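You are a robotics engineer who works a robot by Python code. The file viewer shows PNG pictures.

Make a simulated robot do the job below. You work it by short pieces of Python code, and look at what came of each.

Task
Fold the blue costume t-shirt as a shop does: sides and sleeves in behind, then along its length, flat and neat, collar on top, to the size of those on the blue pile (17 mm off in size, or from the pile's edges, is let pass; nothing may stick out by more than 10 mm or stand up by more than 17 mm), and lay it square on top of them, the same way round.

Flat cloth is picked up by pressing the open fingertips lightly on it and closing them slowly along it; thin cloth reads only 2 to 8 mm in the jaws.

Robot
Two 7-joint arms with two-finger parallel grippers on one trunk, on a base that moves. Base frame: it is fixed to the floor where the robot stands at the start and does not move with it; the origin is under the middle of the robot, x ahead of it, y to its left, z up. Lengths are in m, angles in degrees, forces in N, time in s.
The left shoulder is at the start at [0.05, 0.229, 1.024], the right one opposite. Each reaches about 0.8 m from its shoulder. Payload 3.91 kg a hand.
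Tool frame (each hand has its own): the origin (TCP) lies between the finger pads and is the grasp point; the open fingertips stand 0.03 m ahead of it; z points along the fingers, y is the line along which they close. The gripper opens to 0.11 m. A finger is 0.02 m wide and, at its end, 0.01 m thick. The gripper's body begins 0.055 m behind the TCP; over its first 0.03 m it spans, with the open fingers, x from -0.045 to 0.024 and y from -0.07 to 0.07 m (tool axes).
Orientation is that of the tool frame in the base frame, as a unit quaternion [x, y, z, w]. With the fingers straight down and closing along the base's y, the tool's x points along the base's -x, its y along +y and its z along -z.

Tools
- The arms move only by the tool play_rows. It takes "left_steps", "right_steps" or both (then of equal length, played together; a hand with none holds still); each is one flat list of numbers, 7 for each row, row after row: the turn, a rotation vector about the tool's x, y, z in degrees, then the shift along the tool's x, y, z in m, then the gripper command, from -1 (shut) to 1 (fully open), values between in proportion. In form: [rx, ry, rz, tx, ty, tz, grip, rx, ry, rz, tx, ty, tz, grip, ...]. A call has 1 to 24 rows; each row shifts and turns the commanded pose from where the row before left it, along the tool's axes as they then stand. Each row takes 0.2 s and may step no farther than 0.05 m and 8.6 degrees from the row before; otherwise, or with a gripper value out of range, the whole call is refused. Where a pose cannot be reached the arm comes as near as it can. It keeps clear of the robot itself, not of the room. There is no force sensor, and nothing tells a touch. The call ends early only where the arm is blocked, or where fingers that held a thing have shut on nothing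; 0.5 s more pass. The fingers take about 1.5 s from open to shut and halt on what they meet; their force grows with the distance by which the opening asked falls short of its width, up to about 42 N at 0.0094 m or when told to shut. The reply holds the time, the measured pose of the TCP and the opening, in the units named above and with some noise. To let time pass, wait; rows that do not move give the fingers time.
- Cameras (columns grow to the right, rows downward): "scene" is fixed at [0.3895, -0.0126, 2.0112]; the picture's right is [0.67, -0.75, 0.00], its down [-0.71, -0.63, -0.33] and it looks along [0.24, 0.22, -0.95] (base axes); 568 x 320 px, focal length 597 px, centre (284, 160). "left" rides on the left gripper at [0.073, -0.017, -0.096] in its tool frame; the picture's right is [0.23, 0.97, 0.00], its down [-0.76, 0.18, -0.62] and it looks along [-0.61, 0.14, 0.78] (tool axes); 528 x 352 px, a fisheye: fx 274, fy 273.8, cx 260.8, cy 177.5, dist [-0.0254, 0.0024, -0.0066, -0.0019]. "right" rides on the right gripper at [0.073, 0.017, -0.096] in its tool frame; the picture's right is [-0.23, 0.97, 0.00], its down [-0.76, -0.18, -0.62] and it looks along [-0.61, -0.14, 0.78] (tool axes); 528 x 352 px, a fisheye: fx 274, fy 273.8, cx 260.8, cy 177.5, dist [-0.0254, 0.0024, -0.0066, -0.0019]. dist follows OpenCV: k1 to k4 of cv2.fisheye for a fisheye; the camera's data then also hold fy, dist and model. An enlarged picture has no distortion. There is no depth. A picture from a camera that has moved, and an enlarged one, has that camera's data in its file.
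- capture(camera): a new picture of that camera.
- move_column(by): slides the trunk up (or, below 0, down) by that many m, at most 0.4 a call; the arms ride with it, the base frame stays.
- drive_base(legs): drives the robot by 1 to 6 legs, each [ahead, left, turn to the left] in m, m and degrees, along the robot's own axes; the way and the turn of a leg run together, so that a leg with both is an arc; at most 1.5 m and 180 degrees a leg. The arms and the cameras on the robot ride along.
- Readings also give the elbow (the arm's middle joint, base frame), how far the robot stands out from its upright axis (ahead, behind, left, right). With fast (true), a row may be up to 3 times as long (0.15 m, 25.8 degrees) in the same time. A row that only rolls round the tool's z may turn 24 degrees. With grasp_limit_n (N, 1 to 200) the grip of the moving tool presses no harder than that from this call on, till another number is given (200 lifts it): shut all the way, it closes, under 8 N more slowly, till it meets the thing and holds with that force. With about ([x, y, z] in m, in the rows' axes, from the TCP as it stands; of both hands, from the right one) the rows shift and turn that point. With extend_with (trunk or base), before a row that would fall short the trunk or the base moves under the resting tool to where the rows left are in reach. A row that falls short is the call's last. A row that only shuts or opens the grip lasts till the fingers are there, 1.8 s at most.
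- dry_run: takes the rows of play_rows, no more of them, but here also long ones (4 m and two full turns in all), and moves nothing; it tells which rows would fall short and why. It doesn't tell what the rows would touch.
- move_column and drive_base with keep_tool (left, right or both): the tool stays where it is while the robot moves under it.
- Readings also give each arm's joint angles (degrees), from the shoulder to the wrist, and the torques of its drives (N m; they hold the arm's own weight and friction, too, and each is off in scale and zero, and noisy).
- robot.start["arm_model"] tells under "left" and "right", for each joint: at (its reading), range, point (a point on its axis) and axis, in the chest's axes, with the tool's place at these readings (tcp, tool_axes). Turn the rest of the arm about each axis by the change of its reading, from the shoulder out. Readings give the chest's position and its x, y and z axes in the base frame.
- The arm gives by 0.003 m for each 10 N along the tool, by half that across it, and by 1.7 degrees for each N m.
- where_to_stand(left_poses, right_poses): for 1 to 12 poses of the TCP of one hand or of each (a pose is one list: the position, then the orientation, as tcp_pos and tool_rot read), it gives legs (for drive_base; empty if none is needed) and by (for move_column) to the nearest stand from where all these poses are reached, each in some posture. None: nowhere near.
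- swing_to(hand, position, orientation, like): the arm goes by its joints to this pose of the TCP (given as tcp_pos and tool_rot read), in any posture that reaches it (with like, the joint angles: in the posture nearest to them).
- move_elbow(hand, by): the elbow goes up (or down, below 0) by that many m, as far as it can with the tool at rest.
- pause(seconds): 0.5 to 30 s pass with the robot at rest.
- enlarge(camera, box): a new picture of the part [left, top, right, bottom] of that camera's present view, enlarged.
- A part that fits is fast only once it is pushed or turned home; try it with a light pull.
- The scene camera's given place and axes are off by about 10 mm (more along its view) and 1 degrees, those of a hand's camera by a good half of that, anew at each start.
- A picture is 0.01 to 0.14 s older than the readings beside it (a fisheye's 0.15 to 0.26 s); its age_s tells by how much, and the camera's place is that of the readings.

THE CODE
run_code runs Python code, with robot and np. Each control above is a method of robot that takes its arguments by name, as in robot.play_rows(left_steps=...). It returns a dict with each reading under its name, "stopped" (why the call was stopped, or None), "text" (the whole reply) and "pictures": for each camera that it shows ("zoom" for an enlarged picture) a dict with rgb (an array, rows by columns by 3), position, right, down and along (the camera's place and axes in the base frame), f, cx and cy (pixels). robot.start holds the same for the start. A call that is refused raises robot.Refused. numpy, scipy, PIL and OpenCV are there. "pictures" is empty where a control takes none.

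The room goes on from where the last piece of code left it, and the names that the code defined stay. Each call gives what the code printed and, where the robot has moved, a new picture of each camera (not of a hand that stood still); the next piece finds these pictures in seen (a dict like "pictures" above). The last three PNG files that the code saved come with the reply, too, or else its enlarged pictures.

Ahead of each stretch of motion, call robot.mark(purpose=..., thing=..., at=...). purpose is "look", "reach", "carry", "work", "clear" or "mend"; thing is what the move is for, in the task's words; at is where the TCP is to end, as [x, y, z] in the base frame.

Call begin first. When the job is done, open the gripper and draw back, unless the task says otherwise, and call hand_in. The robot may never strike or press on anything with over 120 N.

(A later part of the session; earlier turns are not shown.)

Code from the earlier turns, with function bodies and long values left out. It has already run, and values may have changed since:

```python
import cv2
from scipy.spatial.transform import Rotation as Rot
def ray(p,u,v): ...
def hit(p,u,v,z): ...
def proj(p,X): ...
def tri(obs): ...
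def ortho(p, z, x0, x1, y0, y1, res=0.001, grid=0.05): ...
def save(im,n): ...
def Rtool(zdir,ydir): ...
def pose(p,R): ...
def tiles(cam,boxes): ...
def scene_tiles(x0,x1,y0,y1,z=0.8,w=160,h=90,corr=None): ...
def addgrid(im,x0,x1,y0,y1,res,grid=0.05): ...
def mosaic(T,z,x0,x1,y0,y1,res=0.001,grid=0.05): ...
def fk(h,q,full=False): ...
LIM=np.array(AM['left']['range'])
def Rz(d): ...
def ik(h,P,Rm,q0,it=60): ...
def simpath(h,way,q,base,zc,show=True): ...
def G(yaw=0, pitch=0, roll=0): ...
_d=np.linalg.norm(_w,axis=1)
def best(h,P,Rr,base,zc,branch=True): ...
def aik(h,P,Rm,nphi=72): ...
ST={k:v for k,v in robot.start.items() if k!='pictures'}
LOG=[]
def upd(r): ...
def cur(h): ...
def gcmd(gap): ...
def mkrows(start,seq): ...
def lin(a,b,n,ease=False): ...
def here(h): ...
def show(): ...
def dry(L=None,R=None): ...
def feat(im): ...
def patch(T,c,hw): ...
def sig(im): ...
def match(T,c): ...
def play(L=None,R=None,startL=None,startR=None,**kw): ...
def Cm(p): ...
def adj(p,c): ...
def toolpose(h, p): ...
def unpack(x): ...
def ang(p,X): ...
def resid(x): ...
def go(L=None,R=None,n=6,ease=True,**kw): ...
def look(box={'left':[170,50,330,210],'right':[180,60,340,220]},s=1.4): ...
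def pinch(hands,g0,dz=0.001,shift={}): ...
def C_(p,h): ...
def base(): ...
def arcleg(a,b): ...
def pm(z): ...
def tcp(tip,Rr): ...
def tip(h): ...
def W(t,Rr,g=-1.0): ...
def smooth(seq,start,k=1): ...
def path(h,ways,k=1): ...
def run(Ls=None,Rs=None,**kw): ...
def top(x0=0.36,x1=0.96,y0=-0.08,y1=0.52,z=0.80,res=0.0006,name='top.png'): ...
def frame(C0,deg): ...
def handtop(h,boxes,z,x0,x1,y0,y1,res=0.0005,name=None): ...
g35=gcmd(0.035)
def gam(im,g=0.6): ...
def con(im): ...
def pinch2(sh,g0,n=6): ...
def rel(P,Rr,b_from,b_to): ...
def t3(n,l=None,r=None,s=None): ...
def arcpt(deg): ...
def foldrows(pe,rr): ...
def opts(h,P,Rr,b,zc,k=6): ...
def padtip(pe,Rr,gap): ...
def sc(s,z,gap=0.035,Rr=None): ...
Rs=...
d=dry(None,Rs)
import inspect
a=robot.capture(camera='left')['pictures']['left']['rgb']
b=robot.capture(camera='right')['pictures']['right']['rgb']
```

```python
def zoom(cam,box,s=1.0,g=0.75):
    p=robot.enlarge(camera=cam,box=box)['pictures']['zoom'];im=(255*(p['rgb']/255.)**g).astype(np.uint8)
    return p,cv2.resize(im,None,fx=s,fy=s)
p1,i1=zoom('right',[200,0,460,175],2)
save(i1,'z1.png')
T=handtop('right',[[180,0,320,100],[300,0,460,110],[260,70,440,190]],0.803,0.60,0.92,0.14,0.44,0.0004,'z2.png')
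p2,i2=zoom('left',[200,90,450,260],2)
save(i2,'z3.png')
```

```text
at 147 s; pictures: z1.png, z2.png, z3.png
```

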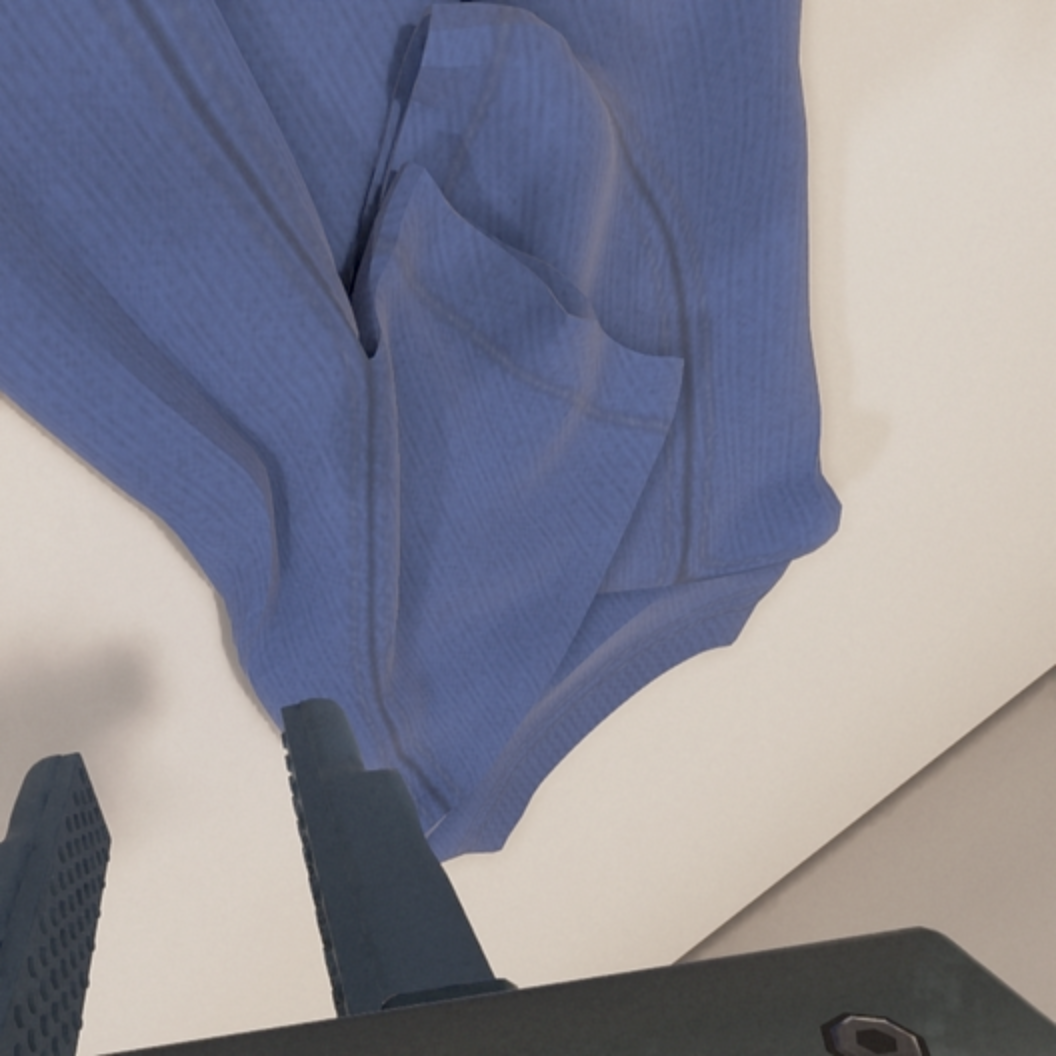

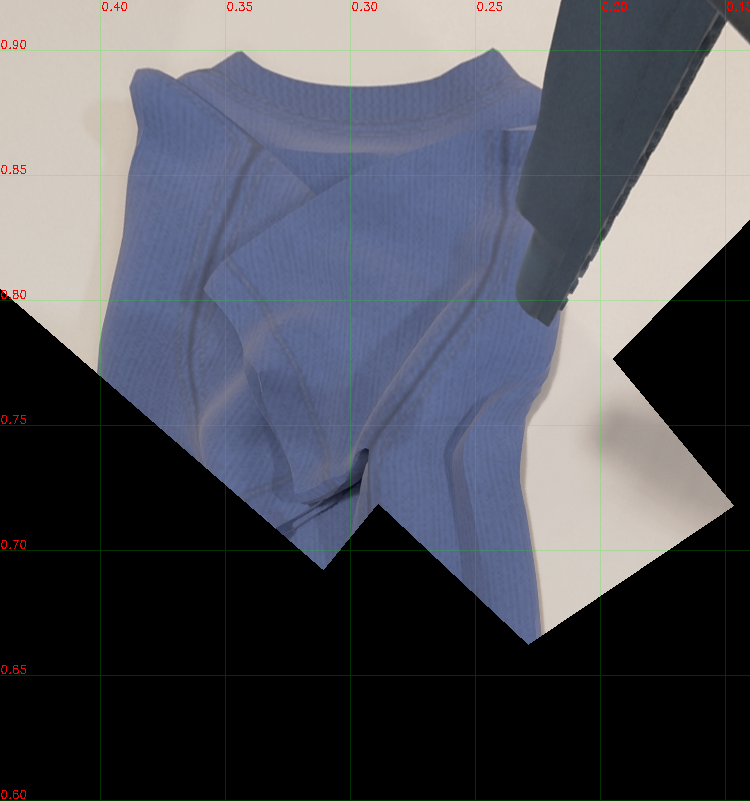

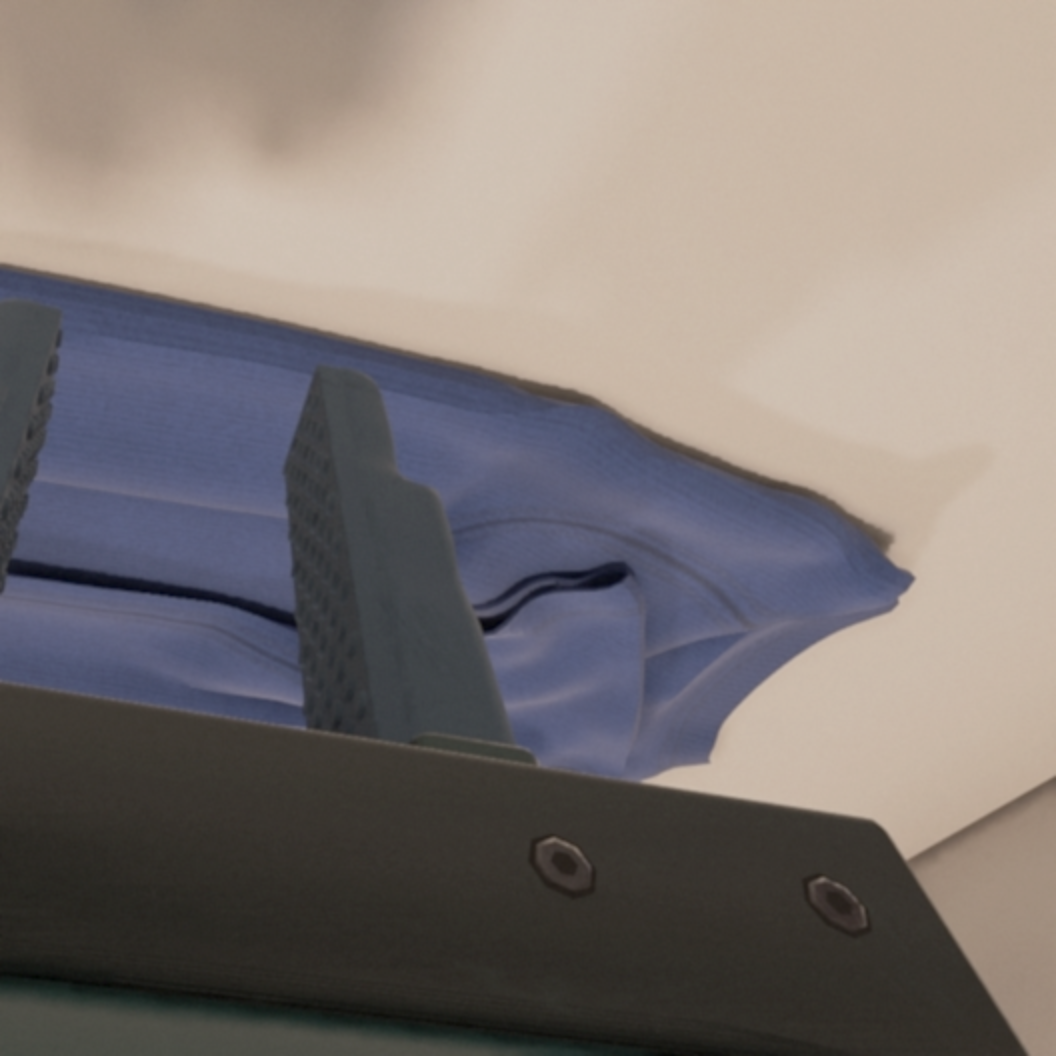

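```python
P1=C_(p1,'right');P2=C_(p2,'left')
for n,a,b in [('cuff top corner',(683,358),(630,568)),('wave',(595,318),(535,576)),('far shoulder',(840,512),(912,578)),('collar tip far',(735,645),(710,763)),('seam end',(683,582),(750,627)),('overlap',(597,596),(645,660))]:
    print(n,tri([(P1,a[0]/2,a[1]/2),(P2,b[0]/2,b[1]/2)]))
b=base()
for ro in (0,-10,-20):
    print(ro);simpath('right',[(tcp([0.735,0.256,0.85],G(90,0,ro)),G(90,0,ro)),(tcp([0.735,0.256,0.803],G(90,0,ro)),G(90,0,ro))],np.array(ST['right_joint angles']),b,1.2236)
```

```text
cuff top corner (array([0.79794238, 0.35336233, 0.80940055]), [array([-3. , -2.2]), array([3. , 1.6])])
wave (array([0.77340232, 0.33954127, 0.80663016]), [array([-2.8, -2.3]), array([2.7, 1.3])])
far shoulder (array([0.87365559, 0.37708976, 0.81503781]), [array([-1. , -0.5]), array([1.1, 0.7])])
collar tip far (array([0.8411499 , 0.31232748, 0.85118913]), [array([-8.8, -6. ]), array([7.2, 6.1])])
seam end (array([0.85546564, 0.33358273, 0.80698702]), [array([-4.2, -2.9]), array([4.3, 2.9])])
overlap (array([0.83241232, 0.3087583 , 0.80901242]), [array([-6.1, -4.7]), array([6., 4.])])
0
r [0.735 0.256 0.88 ] err 0.000/0.000 [  86    7 -114   73  -86   65 -115] elb [0.6  0.02 1.2 ] wr [0.74 0.26 1.07]
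r [0.735 0.256 0.833] err 0.000/0.000 [  79    6 -113   67  -92   64 -117] elb [0.59 0.03 1.16] wr [0.74 0.26 1.02]
-10
r [0.73  0.256 0.88 ] err 0.000/0.000 [  88    9 -116   83 -100   61 -102] elb [0.6  0.01 1.2 ] wr [0.7  0.26 1.07]
r [0.73  0.256 0.833] err 0.000/0.000 [  80    8 -115   78 -106   60 -103] elb [0.59 0.01 1.16] wr [0.7  0.26 1.02]
-20
r [0.725 0.256 0.878] err 0.000/0.000 [  88   10 -118   91 -116   60  -88] elb [ 0.6 -0.   1.2] wr [0.66 0.26 1.06]
r [0.725 0.256 0.831] err 0.000/0.000 [  80   10 -117   86 -122   59  -89] elb [0.59 0.   1.16] wr [0.66 0.26 1.01]
at 147 s; pictures: none, as the robot has not moved
```

```python
S=[l['scene'] for l in LOG if 'scene' in l];print(len(S))
def ortho(p,x0=0.40,x1=1.0,y0=-0.05,y1=0.65,z=0.80,res=0.0015):
    im=mosaic([C_(p,'scene')],z,x0,x1,y0,y1,res,0);im=(255*(im/255.)**0.7).astype(np.uint8);return addgrid(im,x0,x1,y0,y1,res)
idx=np.linspace(0,len(S)-1,11).astype(int);print(idx)
ims=[ortho(robot.start['pictures']['scene'])]+[ortho(S[i]) for i in idx]
save(np.vstack([np.hstack(ims[i:i+4]) for i in (0,4,8)]),'hist.png')
```

```text
0
[ 0  0  0  0  0  0  0  0  0  0 -1]
Traceback (most recent call last):
  File "code76", line 5, in <module>
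    ims=[ortho(robot.start['pictures']['scene'])]+[ortho(S[i]) for i in idx]
                                                         ~^^^
IndexError: list index out of range
at 147 s; pictures: none, as the robot has not moved
```

```python
print(len(LOG),[list(l.keys()) for l in LOG][:5])
a=ortho(robot.start['pictures']['scene'],0.40,1.05,-0.08,0.65,0.80,0.0008)
save(a,'hist.png')
import glob,os
print(sorted(glob.glob('*.png'),key=os.path.getmtime))
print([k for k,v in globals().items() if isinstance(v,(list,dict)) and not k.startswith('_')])
```

```text
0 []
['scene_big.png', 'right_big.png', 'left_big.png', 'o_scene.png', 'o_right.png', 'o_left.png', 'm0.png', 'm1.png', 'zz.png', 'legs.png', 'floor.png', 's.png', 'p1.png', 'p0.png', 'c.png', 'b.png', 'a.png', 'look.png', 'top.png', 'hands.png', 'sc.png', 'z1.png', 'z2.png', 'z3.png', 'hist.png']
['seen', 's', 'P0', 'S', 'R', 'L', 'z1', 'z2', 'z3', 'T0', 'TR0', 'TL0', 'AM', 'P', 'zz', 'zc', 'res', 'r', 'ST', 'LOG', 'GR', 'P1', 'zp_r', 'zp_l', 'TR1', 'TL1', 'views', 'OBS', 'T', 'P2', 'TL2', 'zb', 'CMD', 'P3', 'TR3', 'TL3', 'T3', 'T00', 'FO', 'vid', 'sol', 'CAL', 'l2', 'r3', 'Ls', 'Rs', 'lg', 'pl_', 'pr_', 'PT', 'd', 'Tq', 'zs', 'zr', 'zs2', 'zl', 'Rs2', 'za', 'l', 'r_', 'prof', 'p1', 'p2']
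at 147 s; pictures: hist.png
```

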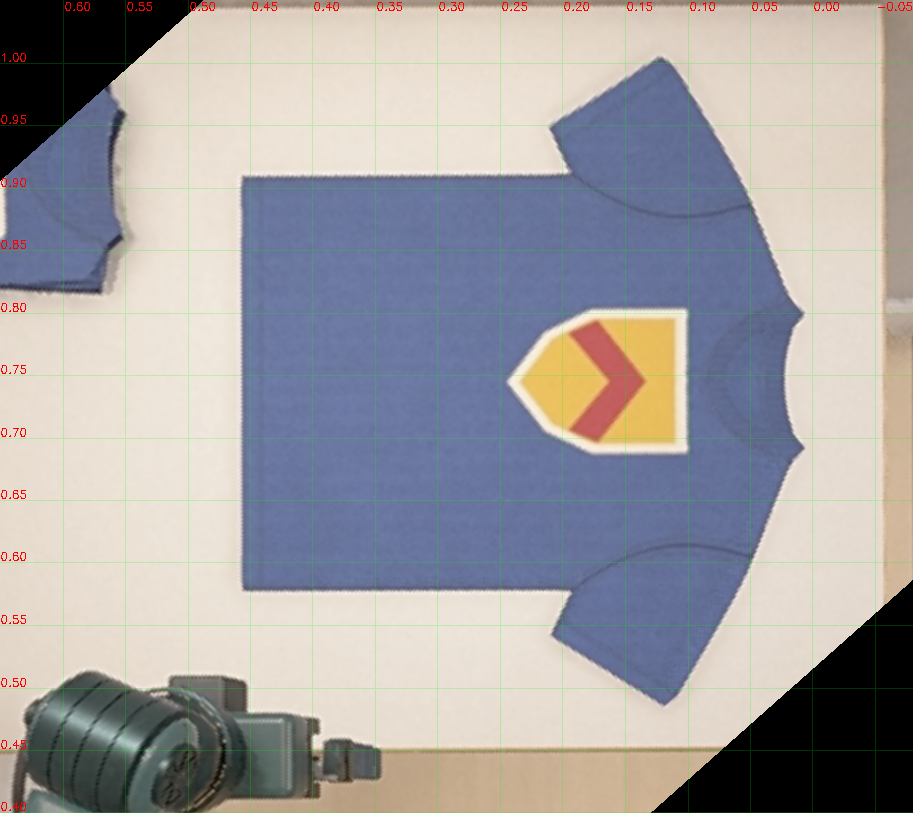

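```python
p1,i1=zoom('right',[300,60,450,170],1.5,0.7)
p2,i2=zoom('left',[330,120,450,250],1.5,0.7)
p3,i3=zoom('scene',[240,65,360,150],1.6,0.7)
def cs(im):
    f=im.astype(float);m=f[...,2]>f[...,0]*1.15;g=f.mean(2);lo,hi=np.percentile(g[m],[1,99.5]);return np.clip((np.dstack([g]*3)-lo)/(hi-lo)*255,0,255).astype(np.uint8)
save(cs(i1),'z1.png');save(cs(i2),'z2.png');save(cs(i3),'z3.png')
```

```text
at 147 s; pictures: z1.png, z2.png, z3.png
```

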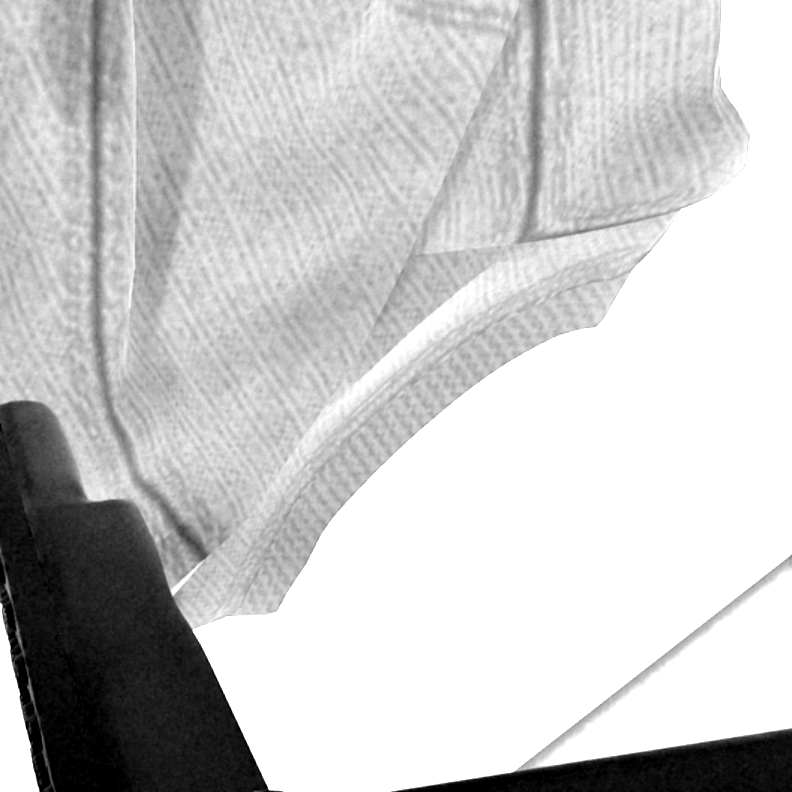

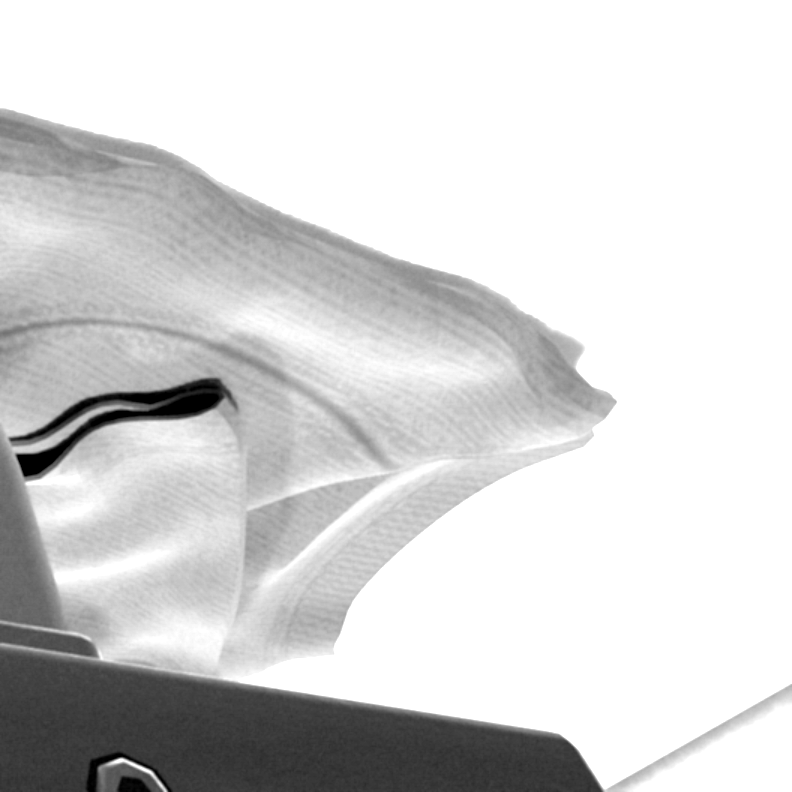

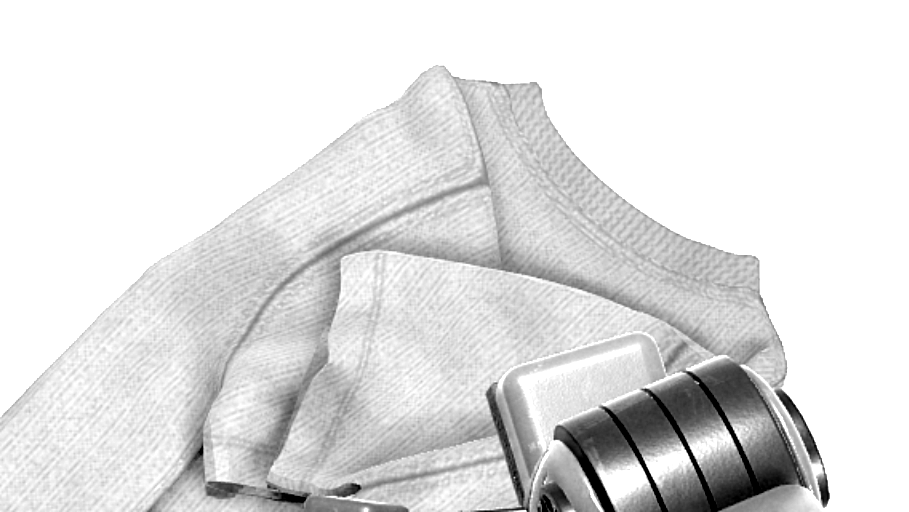

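```python
b=base();qr=np.array(ST['right_joint angles']);ql=np.array(ST['left_joint angles'])
for ro in (0,-10,-20):
    print('R',ro);Rr=G(90,0,ro);simpath('right',[(tcp([0.858,0.295,0.85],Rr),Rr),(tcp([0.858,0.295,0.803],Rr),Rr),(tcp([0.885,0.311,0.803],Rr),Rr)],qr,b,1.2236)
for yw,ro in ((-90,0),(-90,10),(-90,20),(90,0),(90,-15)):
    print('L',yw,ro);Rr=G(yw,0,ro);simpath('left',[(tcp([0.62,0.31,0.85],Rr),Rr),(tcp([0.62,0.31,0.80],Rr),Rr)],ql,b,1.2236)
print(LIM)
```

```text
R 0
r [0.858 0.295 0.88 ] err 0.022/0.022 [  75  -21  -97    8  -91   74 -152] elb [0.57 0.17 1.15] wr [0.83 0.28 1.07]
r [0.858 0.295 0.833] err 0.033/0.033 [  70  -21  -92    4  -97   69 -155] elb [0.56 0.16 1.13] wr [0.82 0.28 1.03]
r [0.885 0.311 0.833] err 0.060/0.060 [  70  -21  -93    4  -96   67 -154] elb [0.57 0.15 1.13] wr [0.82 0.28 1.04]
R -10
r [0.853 0.295 0.88 ] err 0.000/0.000 [  77  -14 -104   25  -93   66 -139] elb [0.58 0.13 1.15] wr [0.82 0.29 1.07]
r [0.853 0.295 0.833] err 0.006/0.006 [  69  -21  -95    8 -101   62 -148] elb [0.56 0.17 1.12] wr [0.81 0.29 1.02]
r [0.88  0.311 0.833] err 0.032/0.032 [  69  -21  -92    4 -103   60 -152] elb [0.56 0.17 1.12] wr [0.81 0.3  1.03]
R -20
r [0.848 0.295 0.878] err 0.000/0.000 [  82   -6 -114   47  -99   56 -119] elb [0.6  0.09 1.17] wr [0.78 0.29 1.06]
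r [0.848 0.295 0.831] err 0.000/0.000 [  74   -9 -112   38 -103   53 -123] elb [0.58 0.11 1.13] wr [0.78 0.29 1.01]
r [0.875 0.311 0.831] err 0.019/0.019 [  68  -21  -94    9 -111   53 -142] elb [0.56 0.17 1.11] wr [0.81 0.29 1.01]
L -90 0
l [0.62 0.31 0.88] err 0.000/0.000 [  79   22 -107  105   74  -73  -91] elb [0.59 0.59 1.16] wr [0.62 0.31 1.07]
l [0.62 0.31 0.83] err 0.000/0.000 [  72   21 -107  100   68  -71  -93] elb [0.59 0.59 1.13] wr [0.62 0.31 1.02]
L -90 10
l [0.615 0.31  0.88 ] err 0.000/0.000 [  79   22 -109  112   61  -75  -81] elb [0.59 0.6  1.16] wr [0.58 0.31 1.07]
l [0.615 0.31  0.83 ] err 0.000/0.000 [  71   21 -109  106   54  -72  -83] elb [0.58 0.59 1.12] wr [0.58 0.31 1.02]
L -90 20
l [0.61  0.31  0.878] err 0.000/0.000 [  77   21 -111  117   47  -79  -72] elb [0.59 0.59 1.15] wr [0.54 0.31 1.06]
l [0.61  0.31  0.828] err 0.000/0.000 [  69   21 -112  111   39  -76  -74] elb [0.58 0.59 1.11] wr [0.54 0.31 1.01]
L 90 0
l [0.62 0.31 0.88] err 0.000/0.000 [  75   23 -102  105   71  -77   87] elb [0.59 0.6  1.14] wr [0.62 0.31 1.07]
l [0.62 0.31 0.83] err 0.000/0.000 [  68   22 -103  100   66  -74   85] elb [0.58 0.59 1.11] wr [0.62 0.31 1.02]
L 90 -15
l [0.612 0.31  0.879] err 0.000/0.000 [  70   24 -101  115   50  -83   98] elb [0.58 0.61 1.12] wr [0.56 0.31 1.06]
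l [0.612 0.31  0.829] err 0.000/0.000 [  63   23 -103  109   43  -79   97] elb [0.56 0.6  1.09] wr [0.56 0.31 1.01]
[[ -66.  170.]
 [ -23.  147.]
 [-147.  147.]
 [   2.  144.]
 [-164.  164.]
 [-115.  115.]
 [-172.  172.]]
at 147 s; pictures: none, as the robot has not moved
```

```python
import itertools,time
def place_poses(h,ro,p0,p1,hx=0.068):
    x=0.906+(hx if h=='right' else -hx);out=[]
    for u,(y,z) in zip((0,0.5,1),((0.745,1.06),(0.66,0.96),(0.575,0.85))):
        Rr=G(90,p0+(p1-p0)*u,ro);out.append((tcp([x,y,z],Rr),Rr))
    return out
t0=time.time();res=[]
for bx,by,bh,zc in itertools.product((0.28,),(0.36,0.42,0.48),(0,15,30,45),(1.05,1.15,1.25)):
    row=[]
    for h in ('left','right'):
        got=None
        for ro in (0,-10,-20,-30,-40,-50):
            sc=min(best(h,P_,R_,(bx,by,bh),zc)[0] for P_,R_ in place_poses(h,ro,25,40))
            if sc>6: got=(ro,round(sc));break
        row.append(got)
    if row[0] and row[1]: print(bx,by,bh,zc,row)
print(time.time()-t0)
```

```text
0.28 0.42 30 1.05 [(-40, 8), (-40, 19)]
0.28 0.42 30 1.15 [(-40, 6), (-30, 22)]
0.28 0.42 30 1.25 [(-50, 8), (-30, 24)]
0.28 0.48 15 1.05 [(-50, 7), (-50, 7)]
0.28 0.48 15 1.15 [(-40, 9), (-40, 9)]
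0.28 0.48 15 1.25 [(-40, 11), (-40, 10)]
0.2989389896392822
at 147 s; pictures: none, as the robot has not moved
```

```python
FL=Rot.from_euler('z',180,degrees=True)
def GO(h,yaw=0,pitch=0,roll=0):
    # as G, but with each camera on the outer side
    return G(yaw,pitch,roll)*(FL if h=='right' else Rot.identity())
def place_poses(h,ro,p0,p1,hx=0.068):
    x=0.906+(hx if h=='right' else -hx);out=[]
    for u,(y,z) in zip((0,0.5,1),((0.75,1.03),(0.69,0.96),(0.585,0.85))):
        Rr=GO(h,90,p0+(p1-p0)*u,ro);out.append((tcp([x,y,z],Rr),Rr))
    return out
t0=time.time();res=[]
for bx,by,bh,zc,(p0,p1_) in itertools.product((0.29,),(0.40,0.44,0.48,0.51),(0,10,20,30),(1.1,1.2),((35,35),(50,40),(65,45))):
    row=[]
    for h in ('left','right'):
        got=None
        for ro in (0,-10,-15,-20,-25,-30,-35,-40,-45):
            sc=min(best(h,P_,R_,(bx,by,bh),zc)[0] for P_,R_ in place_poses(h,ro,p0,p1_))
            if sc>6: got=(ro,round(sc));break
        row.append(got)
    if row[0] and row[1]: print(bx,by,bh,zc,p0,p1_,row)
print(time.time()-t0)
print(robot.start['text'][:1500])
```

```text
0.29 0.4 20 1.1 50 40 [(-10, 7), (-30, 13)]
0.29 0.4 20 1.1 65 45 [(-15, 8), (-20, 19)]
0.29 0.4 20 1.2 50 40 [(-15, 6), (-30, 13)]
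0.29 0.4 20 1.2 65 45 [(-20, 8), (-20, 15)]
0.29 0.4 30 1.1 35 35 [(-30, 9), (-25, 23)]
0.29 0.4 30 1.1 50 40 [(-30, 7), (-10, 16)]
0.29 0.4 30 1.1 65 45 [(-35, 8), (-10, 37)]
0.29 0.4 30 1.2 35 35 [(-30, 6), (-20, 21)]
0.29 0.4 30 1.2 50 40 [(-35, 7), (-10, 21)]
0.29 0.4 30 1.2 65 45 [(-40, 9), (-10, 34)]
0.29 0.44 10 1.1 65 45 [(-10, 11), (-30, 11)]
0.29 0.44 10 1.2 65 45 [(-10, 8), (-30, 7)]
0.29 0.44 20 1.1 35 35 [(-15, 7), (-30, 12)]
0.29 0.44 20 1.1 50 40 [(-20, 8), (-20, 22)]
0.29 0.44 20 1.1 65 45 [(-25, 8), (-10, 19)]
0.29 0.44 20 1.2 35 35 [(-20, 7), (-25, 10)]
0.29 0.44 20 1.2 50 40 [(-25, 8), (-15, 13)]
0.29 0.44 20 1.2 65 45 [(-30, 8), (-15, 26)]
0.29 0.44 30 1.1 35 35 [(-35, 6), (-15, 26)]
0.29 0.44 30 1.1 50 40 [(-40, 7), (-10, 38)]
0.29 0.44 30 1.1 65 45 [(-45, 8), (0, 29)]
0.29 0.44 30 1.2 35 35 [(-40, 7), (-10, 21)]
0.29 0.44 30 1.2 50 40 [(-45, 8), (-10, 41)]
0.29 0.48 10 1.1 50 40 [(-10, 8), (-25, 11)]
0.29 0.48 10 1.1 65 45 [(-15, 8), (-20, 18)]
0.29 0.48 10 1.2 35 35 [(-25, 7), (-40, 7)]
0.29 0.48 10 1.2 50 40 [(-15, 7), (-25, 12)]
0.29 0.48 10 1.2 65 45 [(-20, 8), (-20, 15)]
0.29 0.48 20 1.1 35 35 [(-35, 6), (-20, 19)]
0.29 0.48 20 1.1 50 40 [(-30, 7), (-10, 21)]
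0.29 0.48 20 1.1 65 45 [(-35, 8), (-10, 35)]
0.29 0.48 20 1.2 35 35 [(-30, 7), (-15, 14)]
0.29 0.48 20 1.2 50 40 [(-35, 7), (-10, 25)]
0.29 0.48 20 1.2 65 45 [(-40, 8), (-10, 33)]
0.29 0.51 0 1.1 65 45 [(-10, 8), (-30, 7)]
0.29 0.51 0 1.2 65 45 [(-10, 10), (-35, 7)]
0.29 0.51 10 1.1 50 40 [(-15, 6), (-20, 16)]
0.29 0.51 10 1.1 65 45 [(-20, 6), (-15, 22)]
0.29 0.51 10 1.2 35 35 [(-25, 6), (-25, 8)]
0.29 0.51 10 1.2 50 40 [(-25, 8), (-20, 17)]
0.29 0.51 10 1.2 65 45 [(-30, 9), (-15, 19)]
0.29 0.51 20 1.1 35 35 [(-40, 7), (-15, 24)]
0.29 0.51 20 1.1 50 40 [(-40, 7), (-10, 34)]
0.29 0.51 20 1.1 65 45 [(-45, 7), (0, 17)]
0.29 0.51 20 1.2 35 35 [(-40, 7), (-10, 18)]
0.29 0.51 20 1.2 50 40 [(-45, 8), (-10, 35)]
1.0534570217132568
clock: 0.0
left_tcp_pos: [0.431, 0.3389, 1.0784]
left_tool_rot: [-0.001, 1.0, -0.002, -0.004]
left_finger_gap: 0.1098
left_joint angles: [-24.6, 133.0, 39.7, 87.9, 128.7, -97.6, 24.4]
left_joint torques: [11.23, 5.39, 5.87, -2.41, 0.11, -0.01, -0.03]
left_elbow: [0.156, 0.447, 1.2181]
right_tcp_pos: [0.4157, -0.0232, 1.1163]
right_tool_rot: [0.003, 1.0, -0.001, 0.001]
right_finger_gap: 0.1098
right_joint angles: [139.3, 11.4, -107.7, 75.9, -42.4, 97.4, -119.9]
right_joint torques: [7.0, 2.73, 2.39, -2.98, 0.21, -0.01, -0.25]
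right_elbow: [0.2549, -0.272, 1.2531]
trunk travel left (down, up): [-0.244, 0.259]
robot x, y, heading: [0.0005, 0.0033, -0.0]
stands out: [0.48, 0.3, 0.52, 0.34]
chest position: [-0.0001, 0.0, 1.0243]
chest axes: [[1.0, 0.0, 0.0], [0.0, 1.0, 0.0], [0.0, 0.0, 1.0]]
at 147 s; pictures: none, as the robot has not moved
```

```python
def drymap(Lp,Rp,bf,zc,g=-1.0,quiet=False):
    b=base();dz=ST['chest position'][2]-zc;o=[]
    for S_ in (Lp,Rp):
        if S_ is None: o.append(None);continue
        s=[]
        for P_,R_ in S_:
            p,r=rel(P_,R_,bf,b);s.append((p+[0,0,dz],r,g))
        o.append(s)
    return dry(*o)
def pp(h,ro,p0,p1,hx=0.068):
    x=0.906+(hx if h=='right' else -hx);out=[]
    for yw,c,pt in ((0,(0.82,0.36,1.05),10),(45,(0.84,0.5,1.06),30)):
        Rr=G(yw,pt,ro);off=Rz(yw).apply([0,-hx if h=='right' else hx,0]);out.append((tcp(np.array(c)+off,Rr),Rr))
    for u,(y,z) in zip((0,0.5,1),((0.75,1.03),(0.69,0.96),(0.585,0.85))):
        Rr=G(90,p0+(p1-p0)*u,ro);out.append((tcp([x,y,z],Rr),Rr))
    return out
for bf,zc,rl,rr in (((0.29,0.48,20),1.1,-30,-10),((0.29,0.46,20),1.13,-28,-12)):
    print(bf,zc,rl,rr);d=drymap(pp('left',rl,50,40),pp('right',rr,50,40),bf,zc)
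b=base()
for ro in (10,20,28):
    print('L',ro);Rr=G(-90,0,ro);simpath('left',[(tcp([0.858,0.295,0.85],Rr),Rr),(tcp([0.858,0.295,0.803],Rr),Rr),(tcp([0.883,0.311,0.803],Rr),Rr)],ql,b,1.2236)
```

```text
(0.29, 0.48, 20) 1.1 -30 -10
every row is in reach
(0.29, 0.46, 20) 1.13 -28 -12
every row is in reach
L 10
l [0.853 0.295 0.88 ] err 0.000/0.000 [  78    2 -102   45   83  -66 -131] elb [0.61 0.49 1.16] wr [0.82 0.3  1.07]
l [0.853 0.295 0.833] err 0.000/0.000 [  72   -2 -102   35   81  -62 -136] elb [0.6  0.46 1.13] wr [0.82 0.3  1.02]
l [0.878 0.311 0.833] err 0.000/0.000 [  71  -10  -98   15   84  -62 -150] elb [0.59 0.42 1.12] wr [0.84 0.31 1.02]
L 20
l [0.848 0.295 0.878] err 0.000/0.000 [  79    7 -105   60   70  -60 -116] elb [0.61 0.52 1.16] wr [0.78 0.3  1.06]
l [0.848 0.295 0.831] err 0.000/0.000 [  73    4 -105   52   67  -56 -119] elb [0.6  0.5  1.13] wr [0.78 0.3  1.01]
l [0.873 0.311 0.831] err 0.000/0.000 [  72    3 -104   44   70  -54 -127] elb [0.6  0.49 1.13] wr [0.81 0.31 1.01]
L 28
l [0.844 0.295 0.876] err 0.000/0.000 [  78   10 -107   68   57  -58 -105] elb [0.6  0.53 1.16] wr [0.75 0.3  1.04]
l [0.844 0.295 0.829] err 0.000/0.000 [  72    7 -106   61   53  -54 -106] elb [0.6  0.52 1.12] wr [0.75 0.3  1.  ]
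l [0.869 0.311 0.829] err 0.000/0.000 [  72    7 -105   54   57  -51 -113] elb [0.6  0.51 1.12] wr [0.78 0.31 1.  ]
at 147 s; pictures: scene
```

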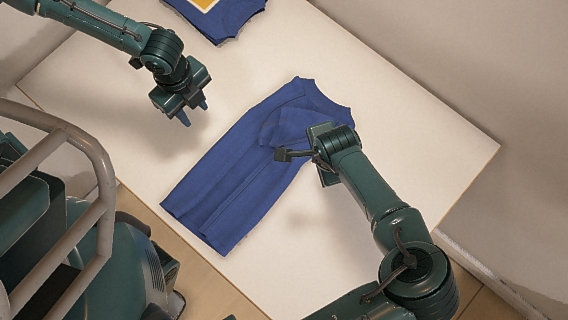

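```python
RL=G(90,0,-10);RR=G(90,0,-10)
Ls=path('left',[(W([0.78,0.43,0.89],G(45,0,-10),0.3),6),(W([0.856,0.30,0.85],RL,1.0),6),(W([0.857,0.295,0.815],RL,1.0),2),(W([0.857,0.295,0.8015],RL,1.0),2)],1)
Rs=path('right',[(W([0.64,0.23,0.875],G(80,6,-6),0.4),6),(W([0.63,0.305,0.845],RR,1.0),6),(W([0.63,0.305,0.818],RR,1.0),2),(W([0.63,0.305,0.805],RR,1.0),2)],1)
d=dry(Ls,Rs)
if 'every row' in d['text']:
    robot.mark(purpose='work',thing='blue costume t-shirt (smooth the shoulders flat)',at=[0.852,0.295,0.831])
    r=run(Ls,Rs);show()
```

```text
every row is in reach
left at [0.8517 0.2956 0.833 ] err mm [-0.1  0.6  2. ] deg [-0.1  0.2 -0.1] gap 0.1098 tq [17.23, -0.1, 3.26, -0.27, 0.06, 0.05, 0.04]
right at [0.625  0.3051 0.8362] err mm [0.2 0.1 1.7] deg [-0.3  0.1 -0.3] gap 0.1098 tq [7.23, -0.67, 2.35, -0.25, 0.0, -0.17, -0.27]
left [0.8517, 0.2956, 0.833] [0.001, 0.996, -0.001, 0.085] gap 0.1098 q [74.7, -3.0, -109.7, 35.2, 89.1, -59.4, 44.1] tq [17.23, -0.1, 3.26, -0.27, 0.06, 0.05, 0.04] elb [0.598, 0.4618, 1.1369]
right [0.625, 0.3051, 0.8362] [0.002, 0.996, -0.003, 0.086] gap 0.1098 q [89.3, -2.9, -128.2, 93.8, -106.0, 54.2, -75.5] tq [7.23, -0.67, 2.35, -0.25, 0.0, -0.17, -0.27] elb [0.602, 0.0701, 1.209]
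base [0.2481, 0.2748, -1.3] chest [0.2468, 0.2755, 1.2247] out [0.64, 0.3, 0.3, 0.3] t 151.1
at 151 s; pictures: scene, right, left
```

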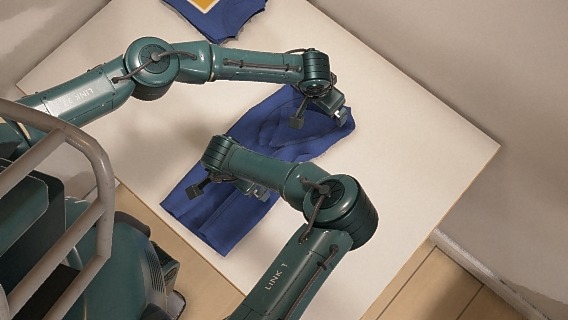

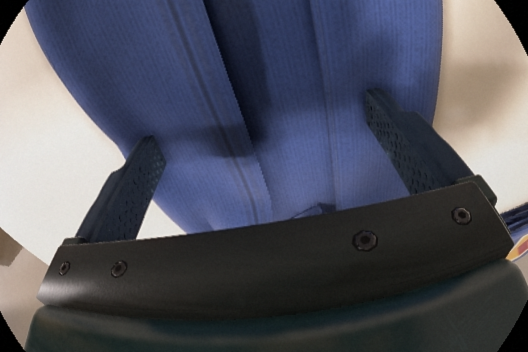

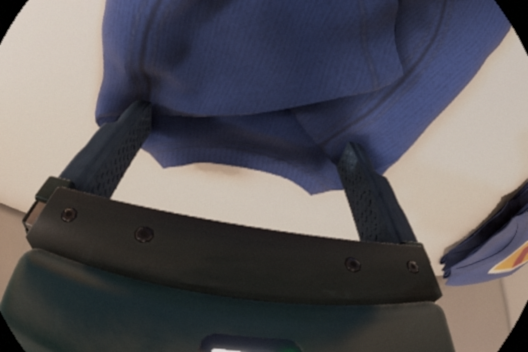

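```python
Ls=path('left',[(W([0.881,0.309,0.8016],G(92,0,-13),1.0),5)],0)
Rs=path('right',[(W([0.63,0.305,0.8045],RR,1.0),1),(W([0.63,0.305,0.8045],RR,1.0),4)],0)
robot.mark(purpose='work',thing='blue costume t-shirt (smooth the shoulders flat)',at=[0.874,0.309,0.831])
r=run(Ls,Rs)
T=top(0.42,1.02,0.10,0.70,0.80,0.0006)
look({'left':[60,0,500,230],'right':[60,0,500,260]},1.3)
```

```text
left at [0.8719 0.3078 0.8331] err mm [-2.4 -1.   2.3] deg [-0.2  0.3 -0.3] gap 0.1098 tq [17.14, 0.66, 2.53, -1.36, -0.26, 0.5, -0.1]
right at [0.6252 0.3051 0.8361] err mm [0.4 0.1 2.1] deg [-0.3 -0.1 -0.4] gap 0.1098 tq [6.03, -0.81, 1.44, 0.17, 0.11, -0.36, -0.12]
Traceback (most recent call last):
  File "code29", line 3, in <lambda>
    T=[C_(t,'scene') for t in scene_tiles(x0,x1,y0,y1,z,corr=lambda p:C_(p,'scene'))]
                                                                      ~~^^^^^^^^^^^
  File "code22", line 2, in C_
    def C_(p,h): return adj(p,CAL[h])
                        ~~~^^^^^^^^^^
  File "code18", line 5, in adj
    C=Cm(p);q=dict(p);q['position']=p['position']+C@c[:3];C2=C@Rot.from_rotvec(c[3:6]).as_matrix()
  File "code18", line 3, in Cm
    def Cm(p): return np.stack([p['right'],p['down'],p['along']],1)
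                                ~^^^^^^^^^
TypeError: list indices must be integers or slices, not str
at 153 s; pictures: scene, left
```

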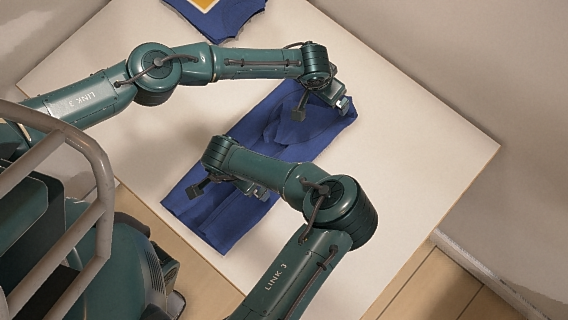

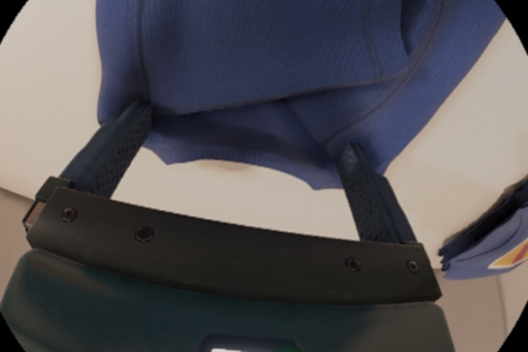

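```python
S=robot.start['pictures']['scene']
T=top(0.42,1.02,0.10,0.70,0.80,0.0006)
TLh=handtop('left',[[60,0,300,200],[240,0,500,210]],0.805,0.66,0.96,0.16,0.46,0.0004,'z2.png')
```

```text
at 153 s; pictures: top.png, z2.png
```

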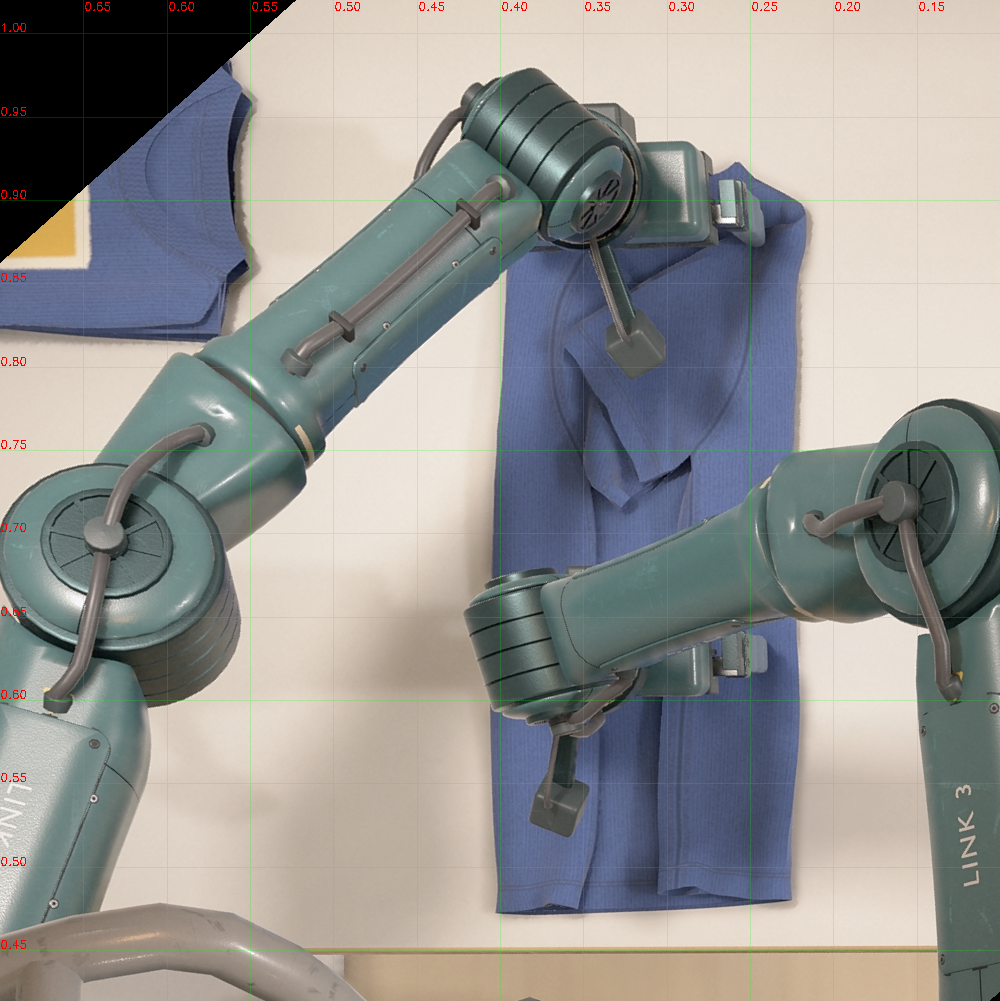

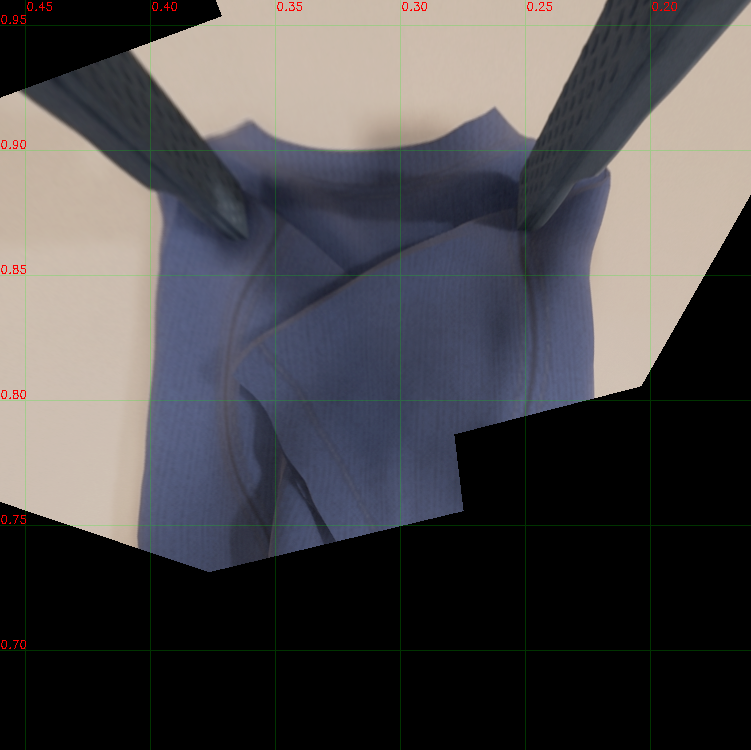

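```python
print(_d[0])
qr=np.array(ST['right_joint angles']);ql=np.array(ST['left_joint angles'])
def hp(h,x,z,pt,rl=-16,rr=13):
    Rr=G(0,pt,rl if h=='left' else rr);return (tcp([x,0.372 if h=='left' else 0.266,z],Rr),Rr)
for bx,zc in ((0.15,1.22),(0.19,1.22),(0.22,1.22),(0.19,1.15)):
    bf=(bx,0.32,0);print('base',bf,zc)
    for h,q in (('left',ql),('right',qr)):
        print([ (round(best(h,*hp(h,x,z,pt),bf,zc)[0])) for x,z,pt in ((0.50,0.803,0),(0.53,0.98,0),(0.725,0.825,-10),(0.725,0.825,-20),(0.78,0.825,-10))])
    b=base();dz=ST['chest position'][2]-zc
    Lp=[(tcp([0.80,0.46,0.92],G(60,0,-10)),G(60,0,-10)),hp('left',0.56,0.90,0),hp('left',0.50,0.803,0),hp('left',0.53,0.98,0)]
    Rp=[(tcp([0.62,0.25,0.90],G(60,0,0)),G(60,0,0)),hp('right',0.56,0.90,0),hp('right',0.50,0.803,0),hp('right',0.53,0.98,0)]
    Lp[0]=rel(*Lp[0],b,bf);Rp[0]=rel(*Rp[0],b,bf)
    d=drymap(Lp,Rp,bf,zc,g=gcmd(0.035))
```

```text
0.6113047276067513
base (0.15, 0.32, 0) 1.22
[32, 27, 24, -99, -99]
[34, 27, 22, -99, -99]
every row is in reach
base (0.19, 0.32, 0) 1.22
[27, 18, 37, 25, -99]
[27, 19, 35, 23, -99]
every row is in reach
base (0.22, 0.32, 0) 1.22
[22, 12, 42, 35, 30]
[22, 13, 41, 33, 29]
every row is in reach
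base (0.19, 0.32, 0) 1.15
[19, 19, 40, 32, 26]
[19, 19, 39, 30, 25]
every row is in reach
at 153 s; pictures: scene
```

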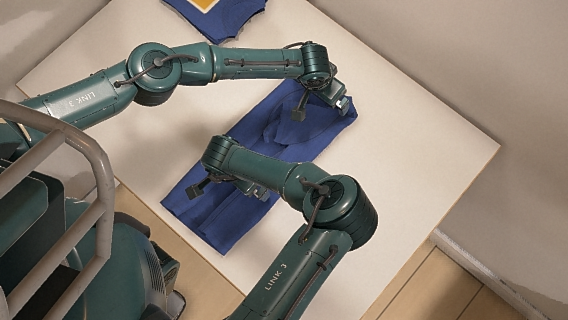

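```python
b=base();zc=ST['chest position'][2]
keys=((0.55,0.87,0),(0.50,0.803,0),(0.51,0.86,5),(0.54,0.93,10),(0.585,0.98,5),(0.68,0.94,-10),(0.745,0.86,-18),(0.76,0.825,-20))
for h,q in (('left',ql),('right',qr)):
    simpath(h,[hp(h,*k) for k in keys],q,b,zc)
Lp=[(tcp([0.80,0.42,0.90],G(60,0,-10)),G(60,0,-10))]+[hp('left',*k) for k in keys]
Rp=[(tcp([0.60,0.24,0.88],G(60,0,0)),G(60,0,0))]+[hp('right',*k) for k in keys]
d=drymap(Lp,Rp,b,zc,g=gcmd(0.035))
```

```text
l [0.55  0.38  0.899] err 0.000/0.000 [  76   49 -107  130   65  -59   -3] elb [0.52 0.72 1.17] wr [0.55 0.43 1.08]
l [0.5   0.38  0.832] err 0.000/0.000 [  60   48 -108  129   47  -58    2] elb [0.49 0.72 1.11] wr [0.5  0.43 1.01]
l [0.507 0.38  0.889] err 0.000/0.000 [  65   51 -105  138   47  -65    5] elb [0.5  0.73 1.13] wr [0.49 0.43 1.07]
l [0.535 0.38  0.958] err 0.011/0.011 [ 72  53 -95 142  57 -72   4] elb [0.5  0.73 1.16] wr [0.51 0.43 1.14]
l [0.582 0.38  1.009] err 0.000/0.000 [ 81  52 -89 134  79 -73  -7] elb [0.51 0.73 1.19] wr [0.57 0.43 1.19]
l [0.685 0.38  0.968] err 0.000/0.000 [ 79  40 -89  99  97 -77 -31] elb [0.55 0.68 1.18] wr [0.72 0.43 1.15]
l [0.754 0.38  0.887] err 0.000/0.000 [ 72  25 -90  64 103 -80 -51] elb [0.58 0.61 1.14] wr [0.81 0.43 1.06]
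l [0.77  0.38  0.852] err 0.000/0.000 [ 69  18 -90  49 104 -81 -59] elb [0.58 0.57 1.12] wr [0.83 0.43 1.02]
r [0.55  0.259 0.899] err 0.000/0.000 [  76   25 -105  120 -113   66    7] elb [ 0.57 -0.08  1.15] wr [0.55 0.22 1.08]
r [0.5   0.259 0.832] err 0.000/0.000 [  65   24 -110  120 -129   65   14] elb [ 0.55 -0.07  1.09] wr [0.5  0.22 1.02]
r [0.507 0.259 0.889] err 0.000/0.000 [  71   24 -107  128 -128   71   19] elb [ 0.56 -0.07  1.13] wr [0.49 0.22 1.07]
r [0.535 0.259 0.959] err 0.000/0.000 [  81   25 -101  132 -120   75   19] elb [ 0.57 -0.07  1.18] wr [0.5  0.22 1.14]
r [0.582 0.259 1.009] err 0.000/0.000 [  87   27  -94  123 -101   75    6] elb [ 0.57 -0.08  1.21] wr [0.57 0.22 1.19]
r [0.685 0.259 0.969] err 0.000/0.000 [ 82  20 -92  88 -83  77 -24] elb [ 0.58 -0.05  1.18] wr [0.72 0.22 1.15]
r [0.754 0.259 0.888] err 0.000/0.000 [ 74   6 -93  50 -77  81 -48] elb [0.59 0.03 1.14] wr [0.81 0.22 1.06]
r [0.77  0.259 0.852] err 0.000/0.000 [ 71  -4 -94  28 -76  83 -60] elb [0.58 0.08 1.12] wr [0.83 0.22 1.03]
every row is in reach
at 153 s; pictures: scene
```

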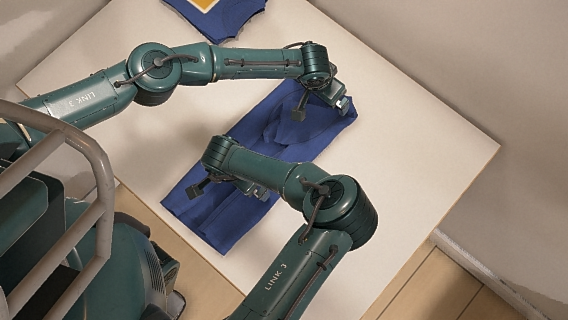

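```python
HL=G(0,0,-16);HR=G(0,0,13);g34=gcmd(0.034)
Ls=path('left',[(W([0.877,0.309,0.812],G(92,0,-13),1.0),2),(W([0.855,0.32,0.855],G(84,0,-13),0.9),2),(W([0.70,0.40,0.885],G(35,0,-14),0.2),7),(W([0.54,0.385,0.862],HL,g34),6),(W([0.497,0.372,0.835],HL,g34),3)],1)
Rs=path('right',[(W([0.63,0.305,0.815],RR,1.0),2),(W([0.622,0.30,0.852],G(83,0,-8),0.9),2),(W([0.56,0.26,0.87],G(33,0,6),0.2),7),(W([0.52,0.262,0.858],HR,g34),6),(W([0.506,0.266,0.838],HR,g34),3)],1)
d=dry(Ls,Rs)
if 'every row' in d['text']:
    robot.mark(purpose='reach',thing='blue costume t-shirt (hem)',at=[0.50,0.38,0.832])
    r=run(Ls,Rs);show()
    T=top(0.42,1.02,0.10,0.70,0.80,0.0006)
    A=handtop('left',[[60,0,300,200],[240,0,500,230]],0.802,0.42,0.62,0.18,0.48,0.0004)
    B=handtop('right',[[60,0,300,230],[240,0,500,230]],0.802,0.42,0.62,0.18,0.48,0.0004)
    save(np.vstack([addgrid((255*(mosaic(X,0.802,0.42,0.62,0.18,0.48,0.0004,0)/255.)**0.7).astype(np.uint8),0.42,0.62,0.18,0.48,0.0004) for X in (A,B)]),'z2.png')
```

```text
every row is in reach
left at [0.4964 0.3811 0.8649] err mm [-0.6  0.8  1.1] deg [ 0.1 -0.2 -0.1] gap 0.0338 tq [10.3, 1.05, 4.64, 1.81, 0.12, 0.37, -0.08]
right at [0.5053 0.2591 0.8666] err mm [-0.7 -0.2 -0.6] deg [-0.  -0.2 -0.1] gap 0.0334 tq [6.17, -0.23, 2.24, 1.48, -0.04, -0.17, -0.22]
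left [0.4964, 0.3811, 0.8649] [0.701, 0.699, -0.097, 0.099] gap 0.0338 q [81.4, 43.9, -126.2, 135.0, 48.9, -51.1, 14.4] tq [10.3, 1.05, 4.64, 1.81, 0.12, 0.37, -0.08] elb [0.537, 0.701, 1.177]
right [0.5053, 0.2591, 0.8666] [0.703, 0.702, 0.081, -0.079] gap 0.0334 q [82.5, 19.0, -120.7, 123.8, -121.6, 55.5, 23.5] tq [6.17, -0.23, 2.24, 1.48, -0.04, -0.17, -0.22] elb [0.5851, -0.0459, 1.1751]
base [0.2481, 0.2748, -1.3] chest [0.2473, 0.2757, 1.2237] out [0.41, 0.3, 0.5, 0.38] t 157.0
at 157 s; pictures: scene, right, left, top.png, z2.png
```

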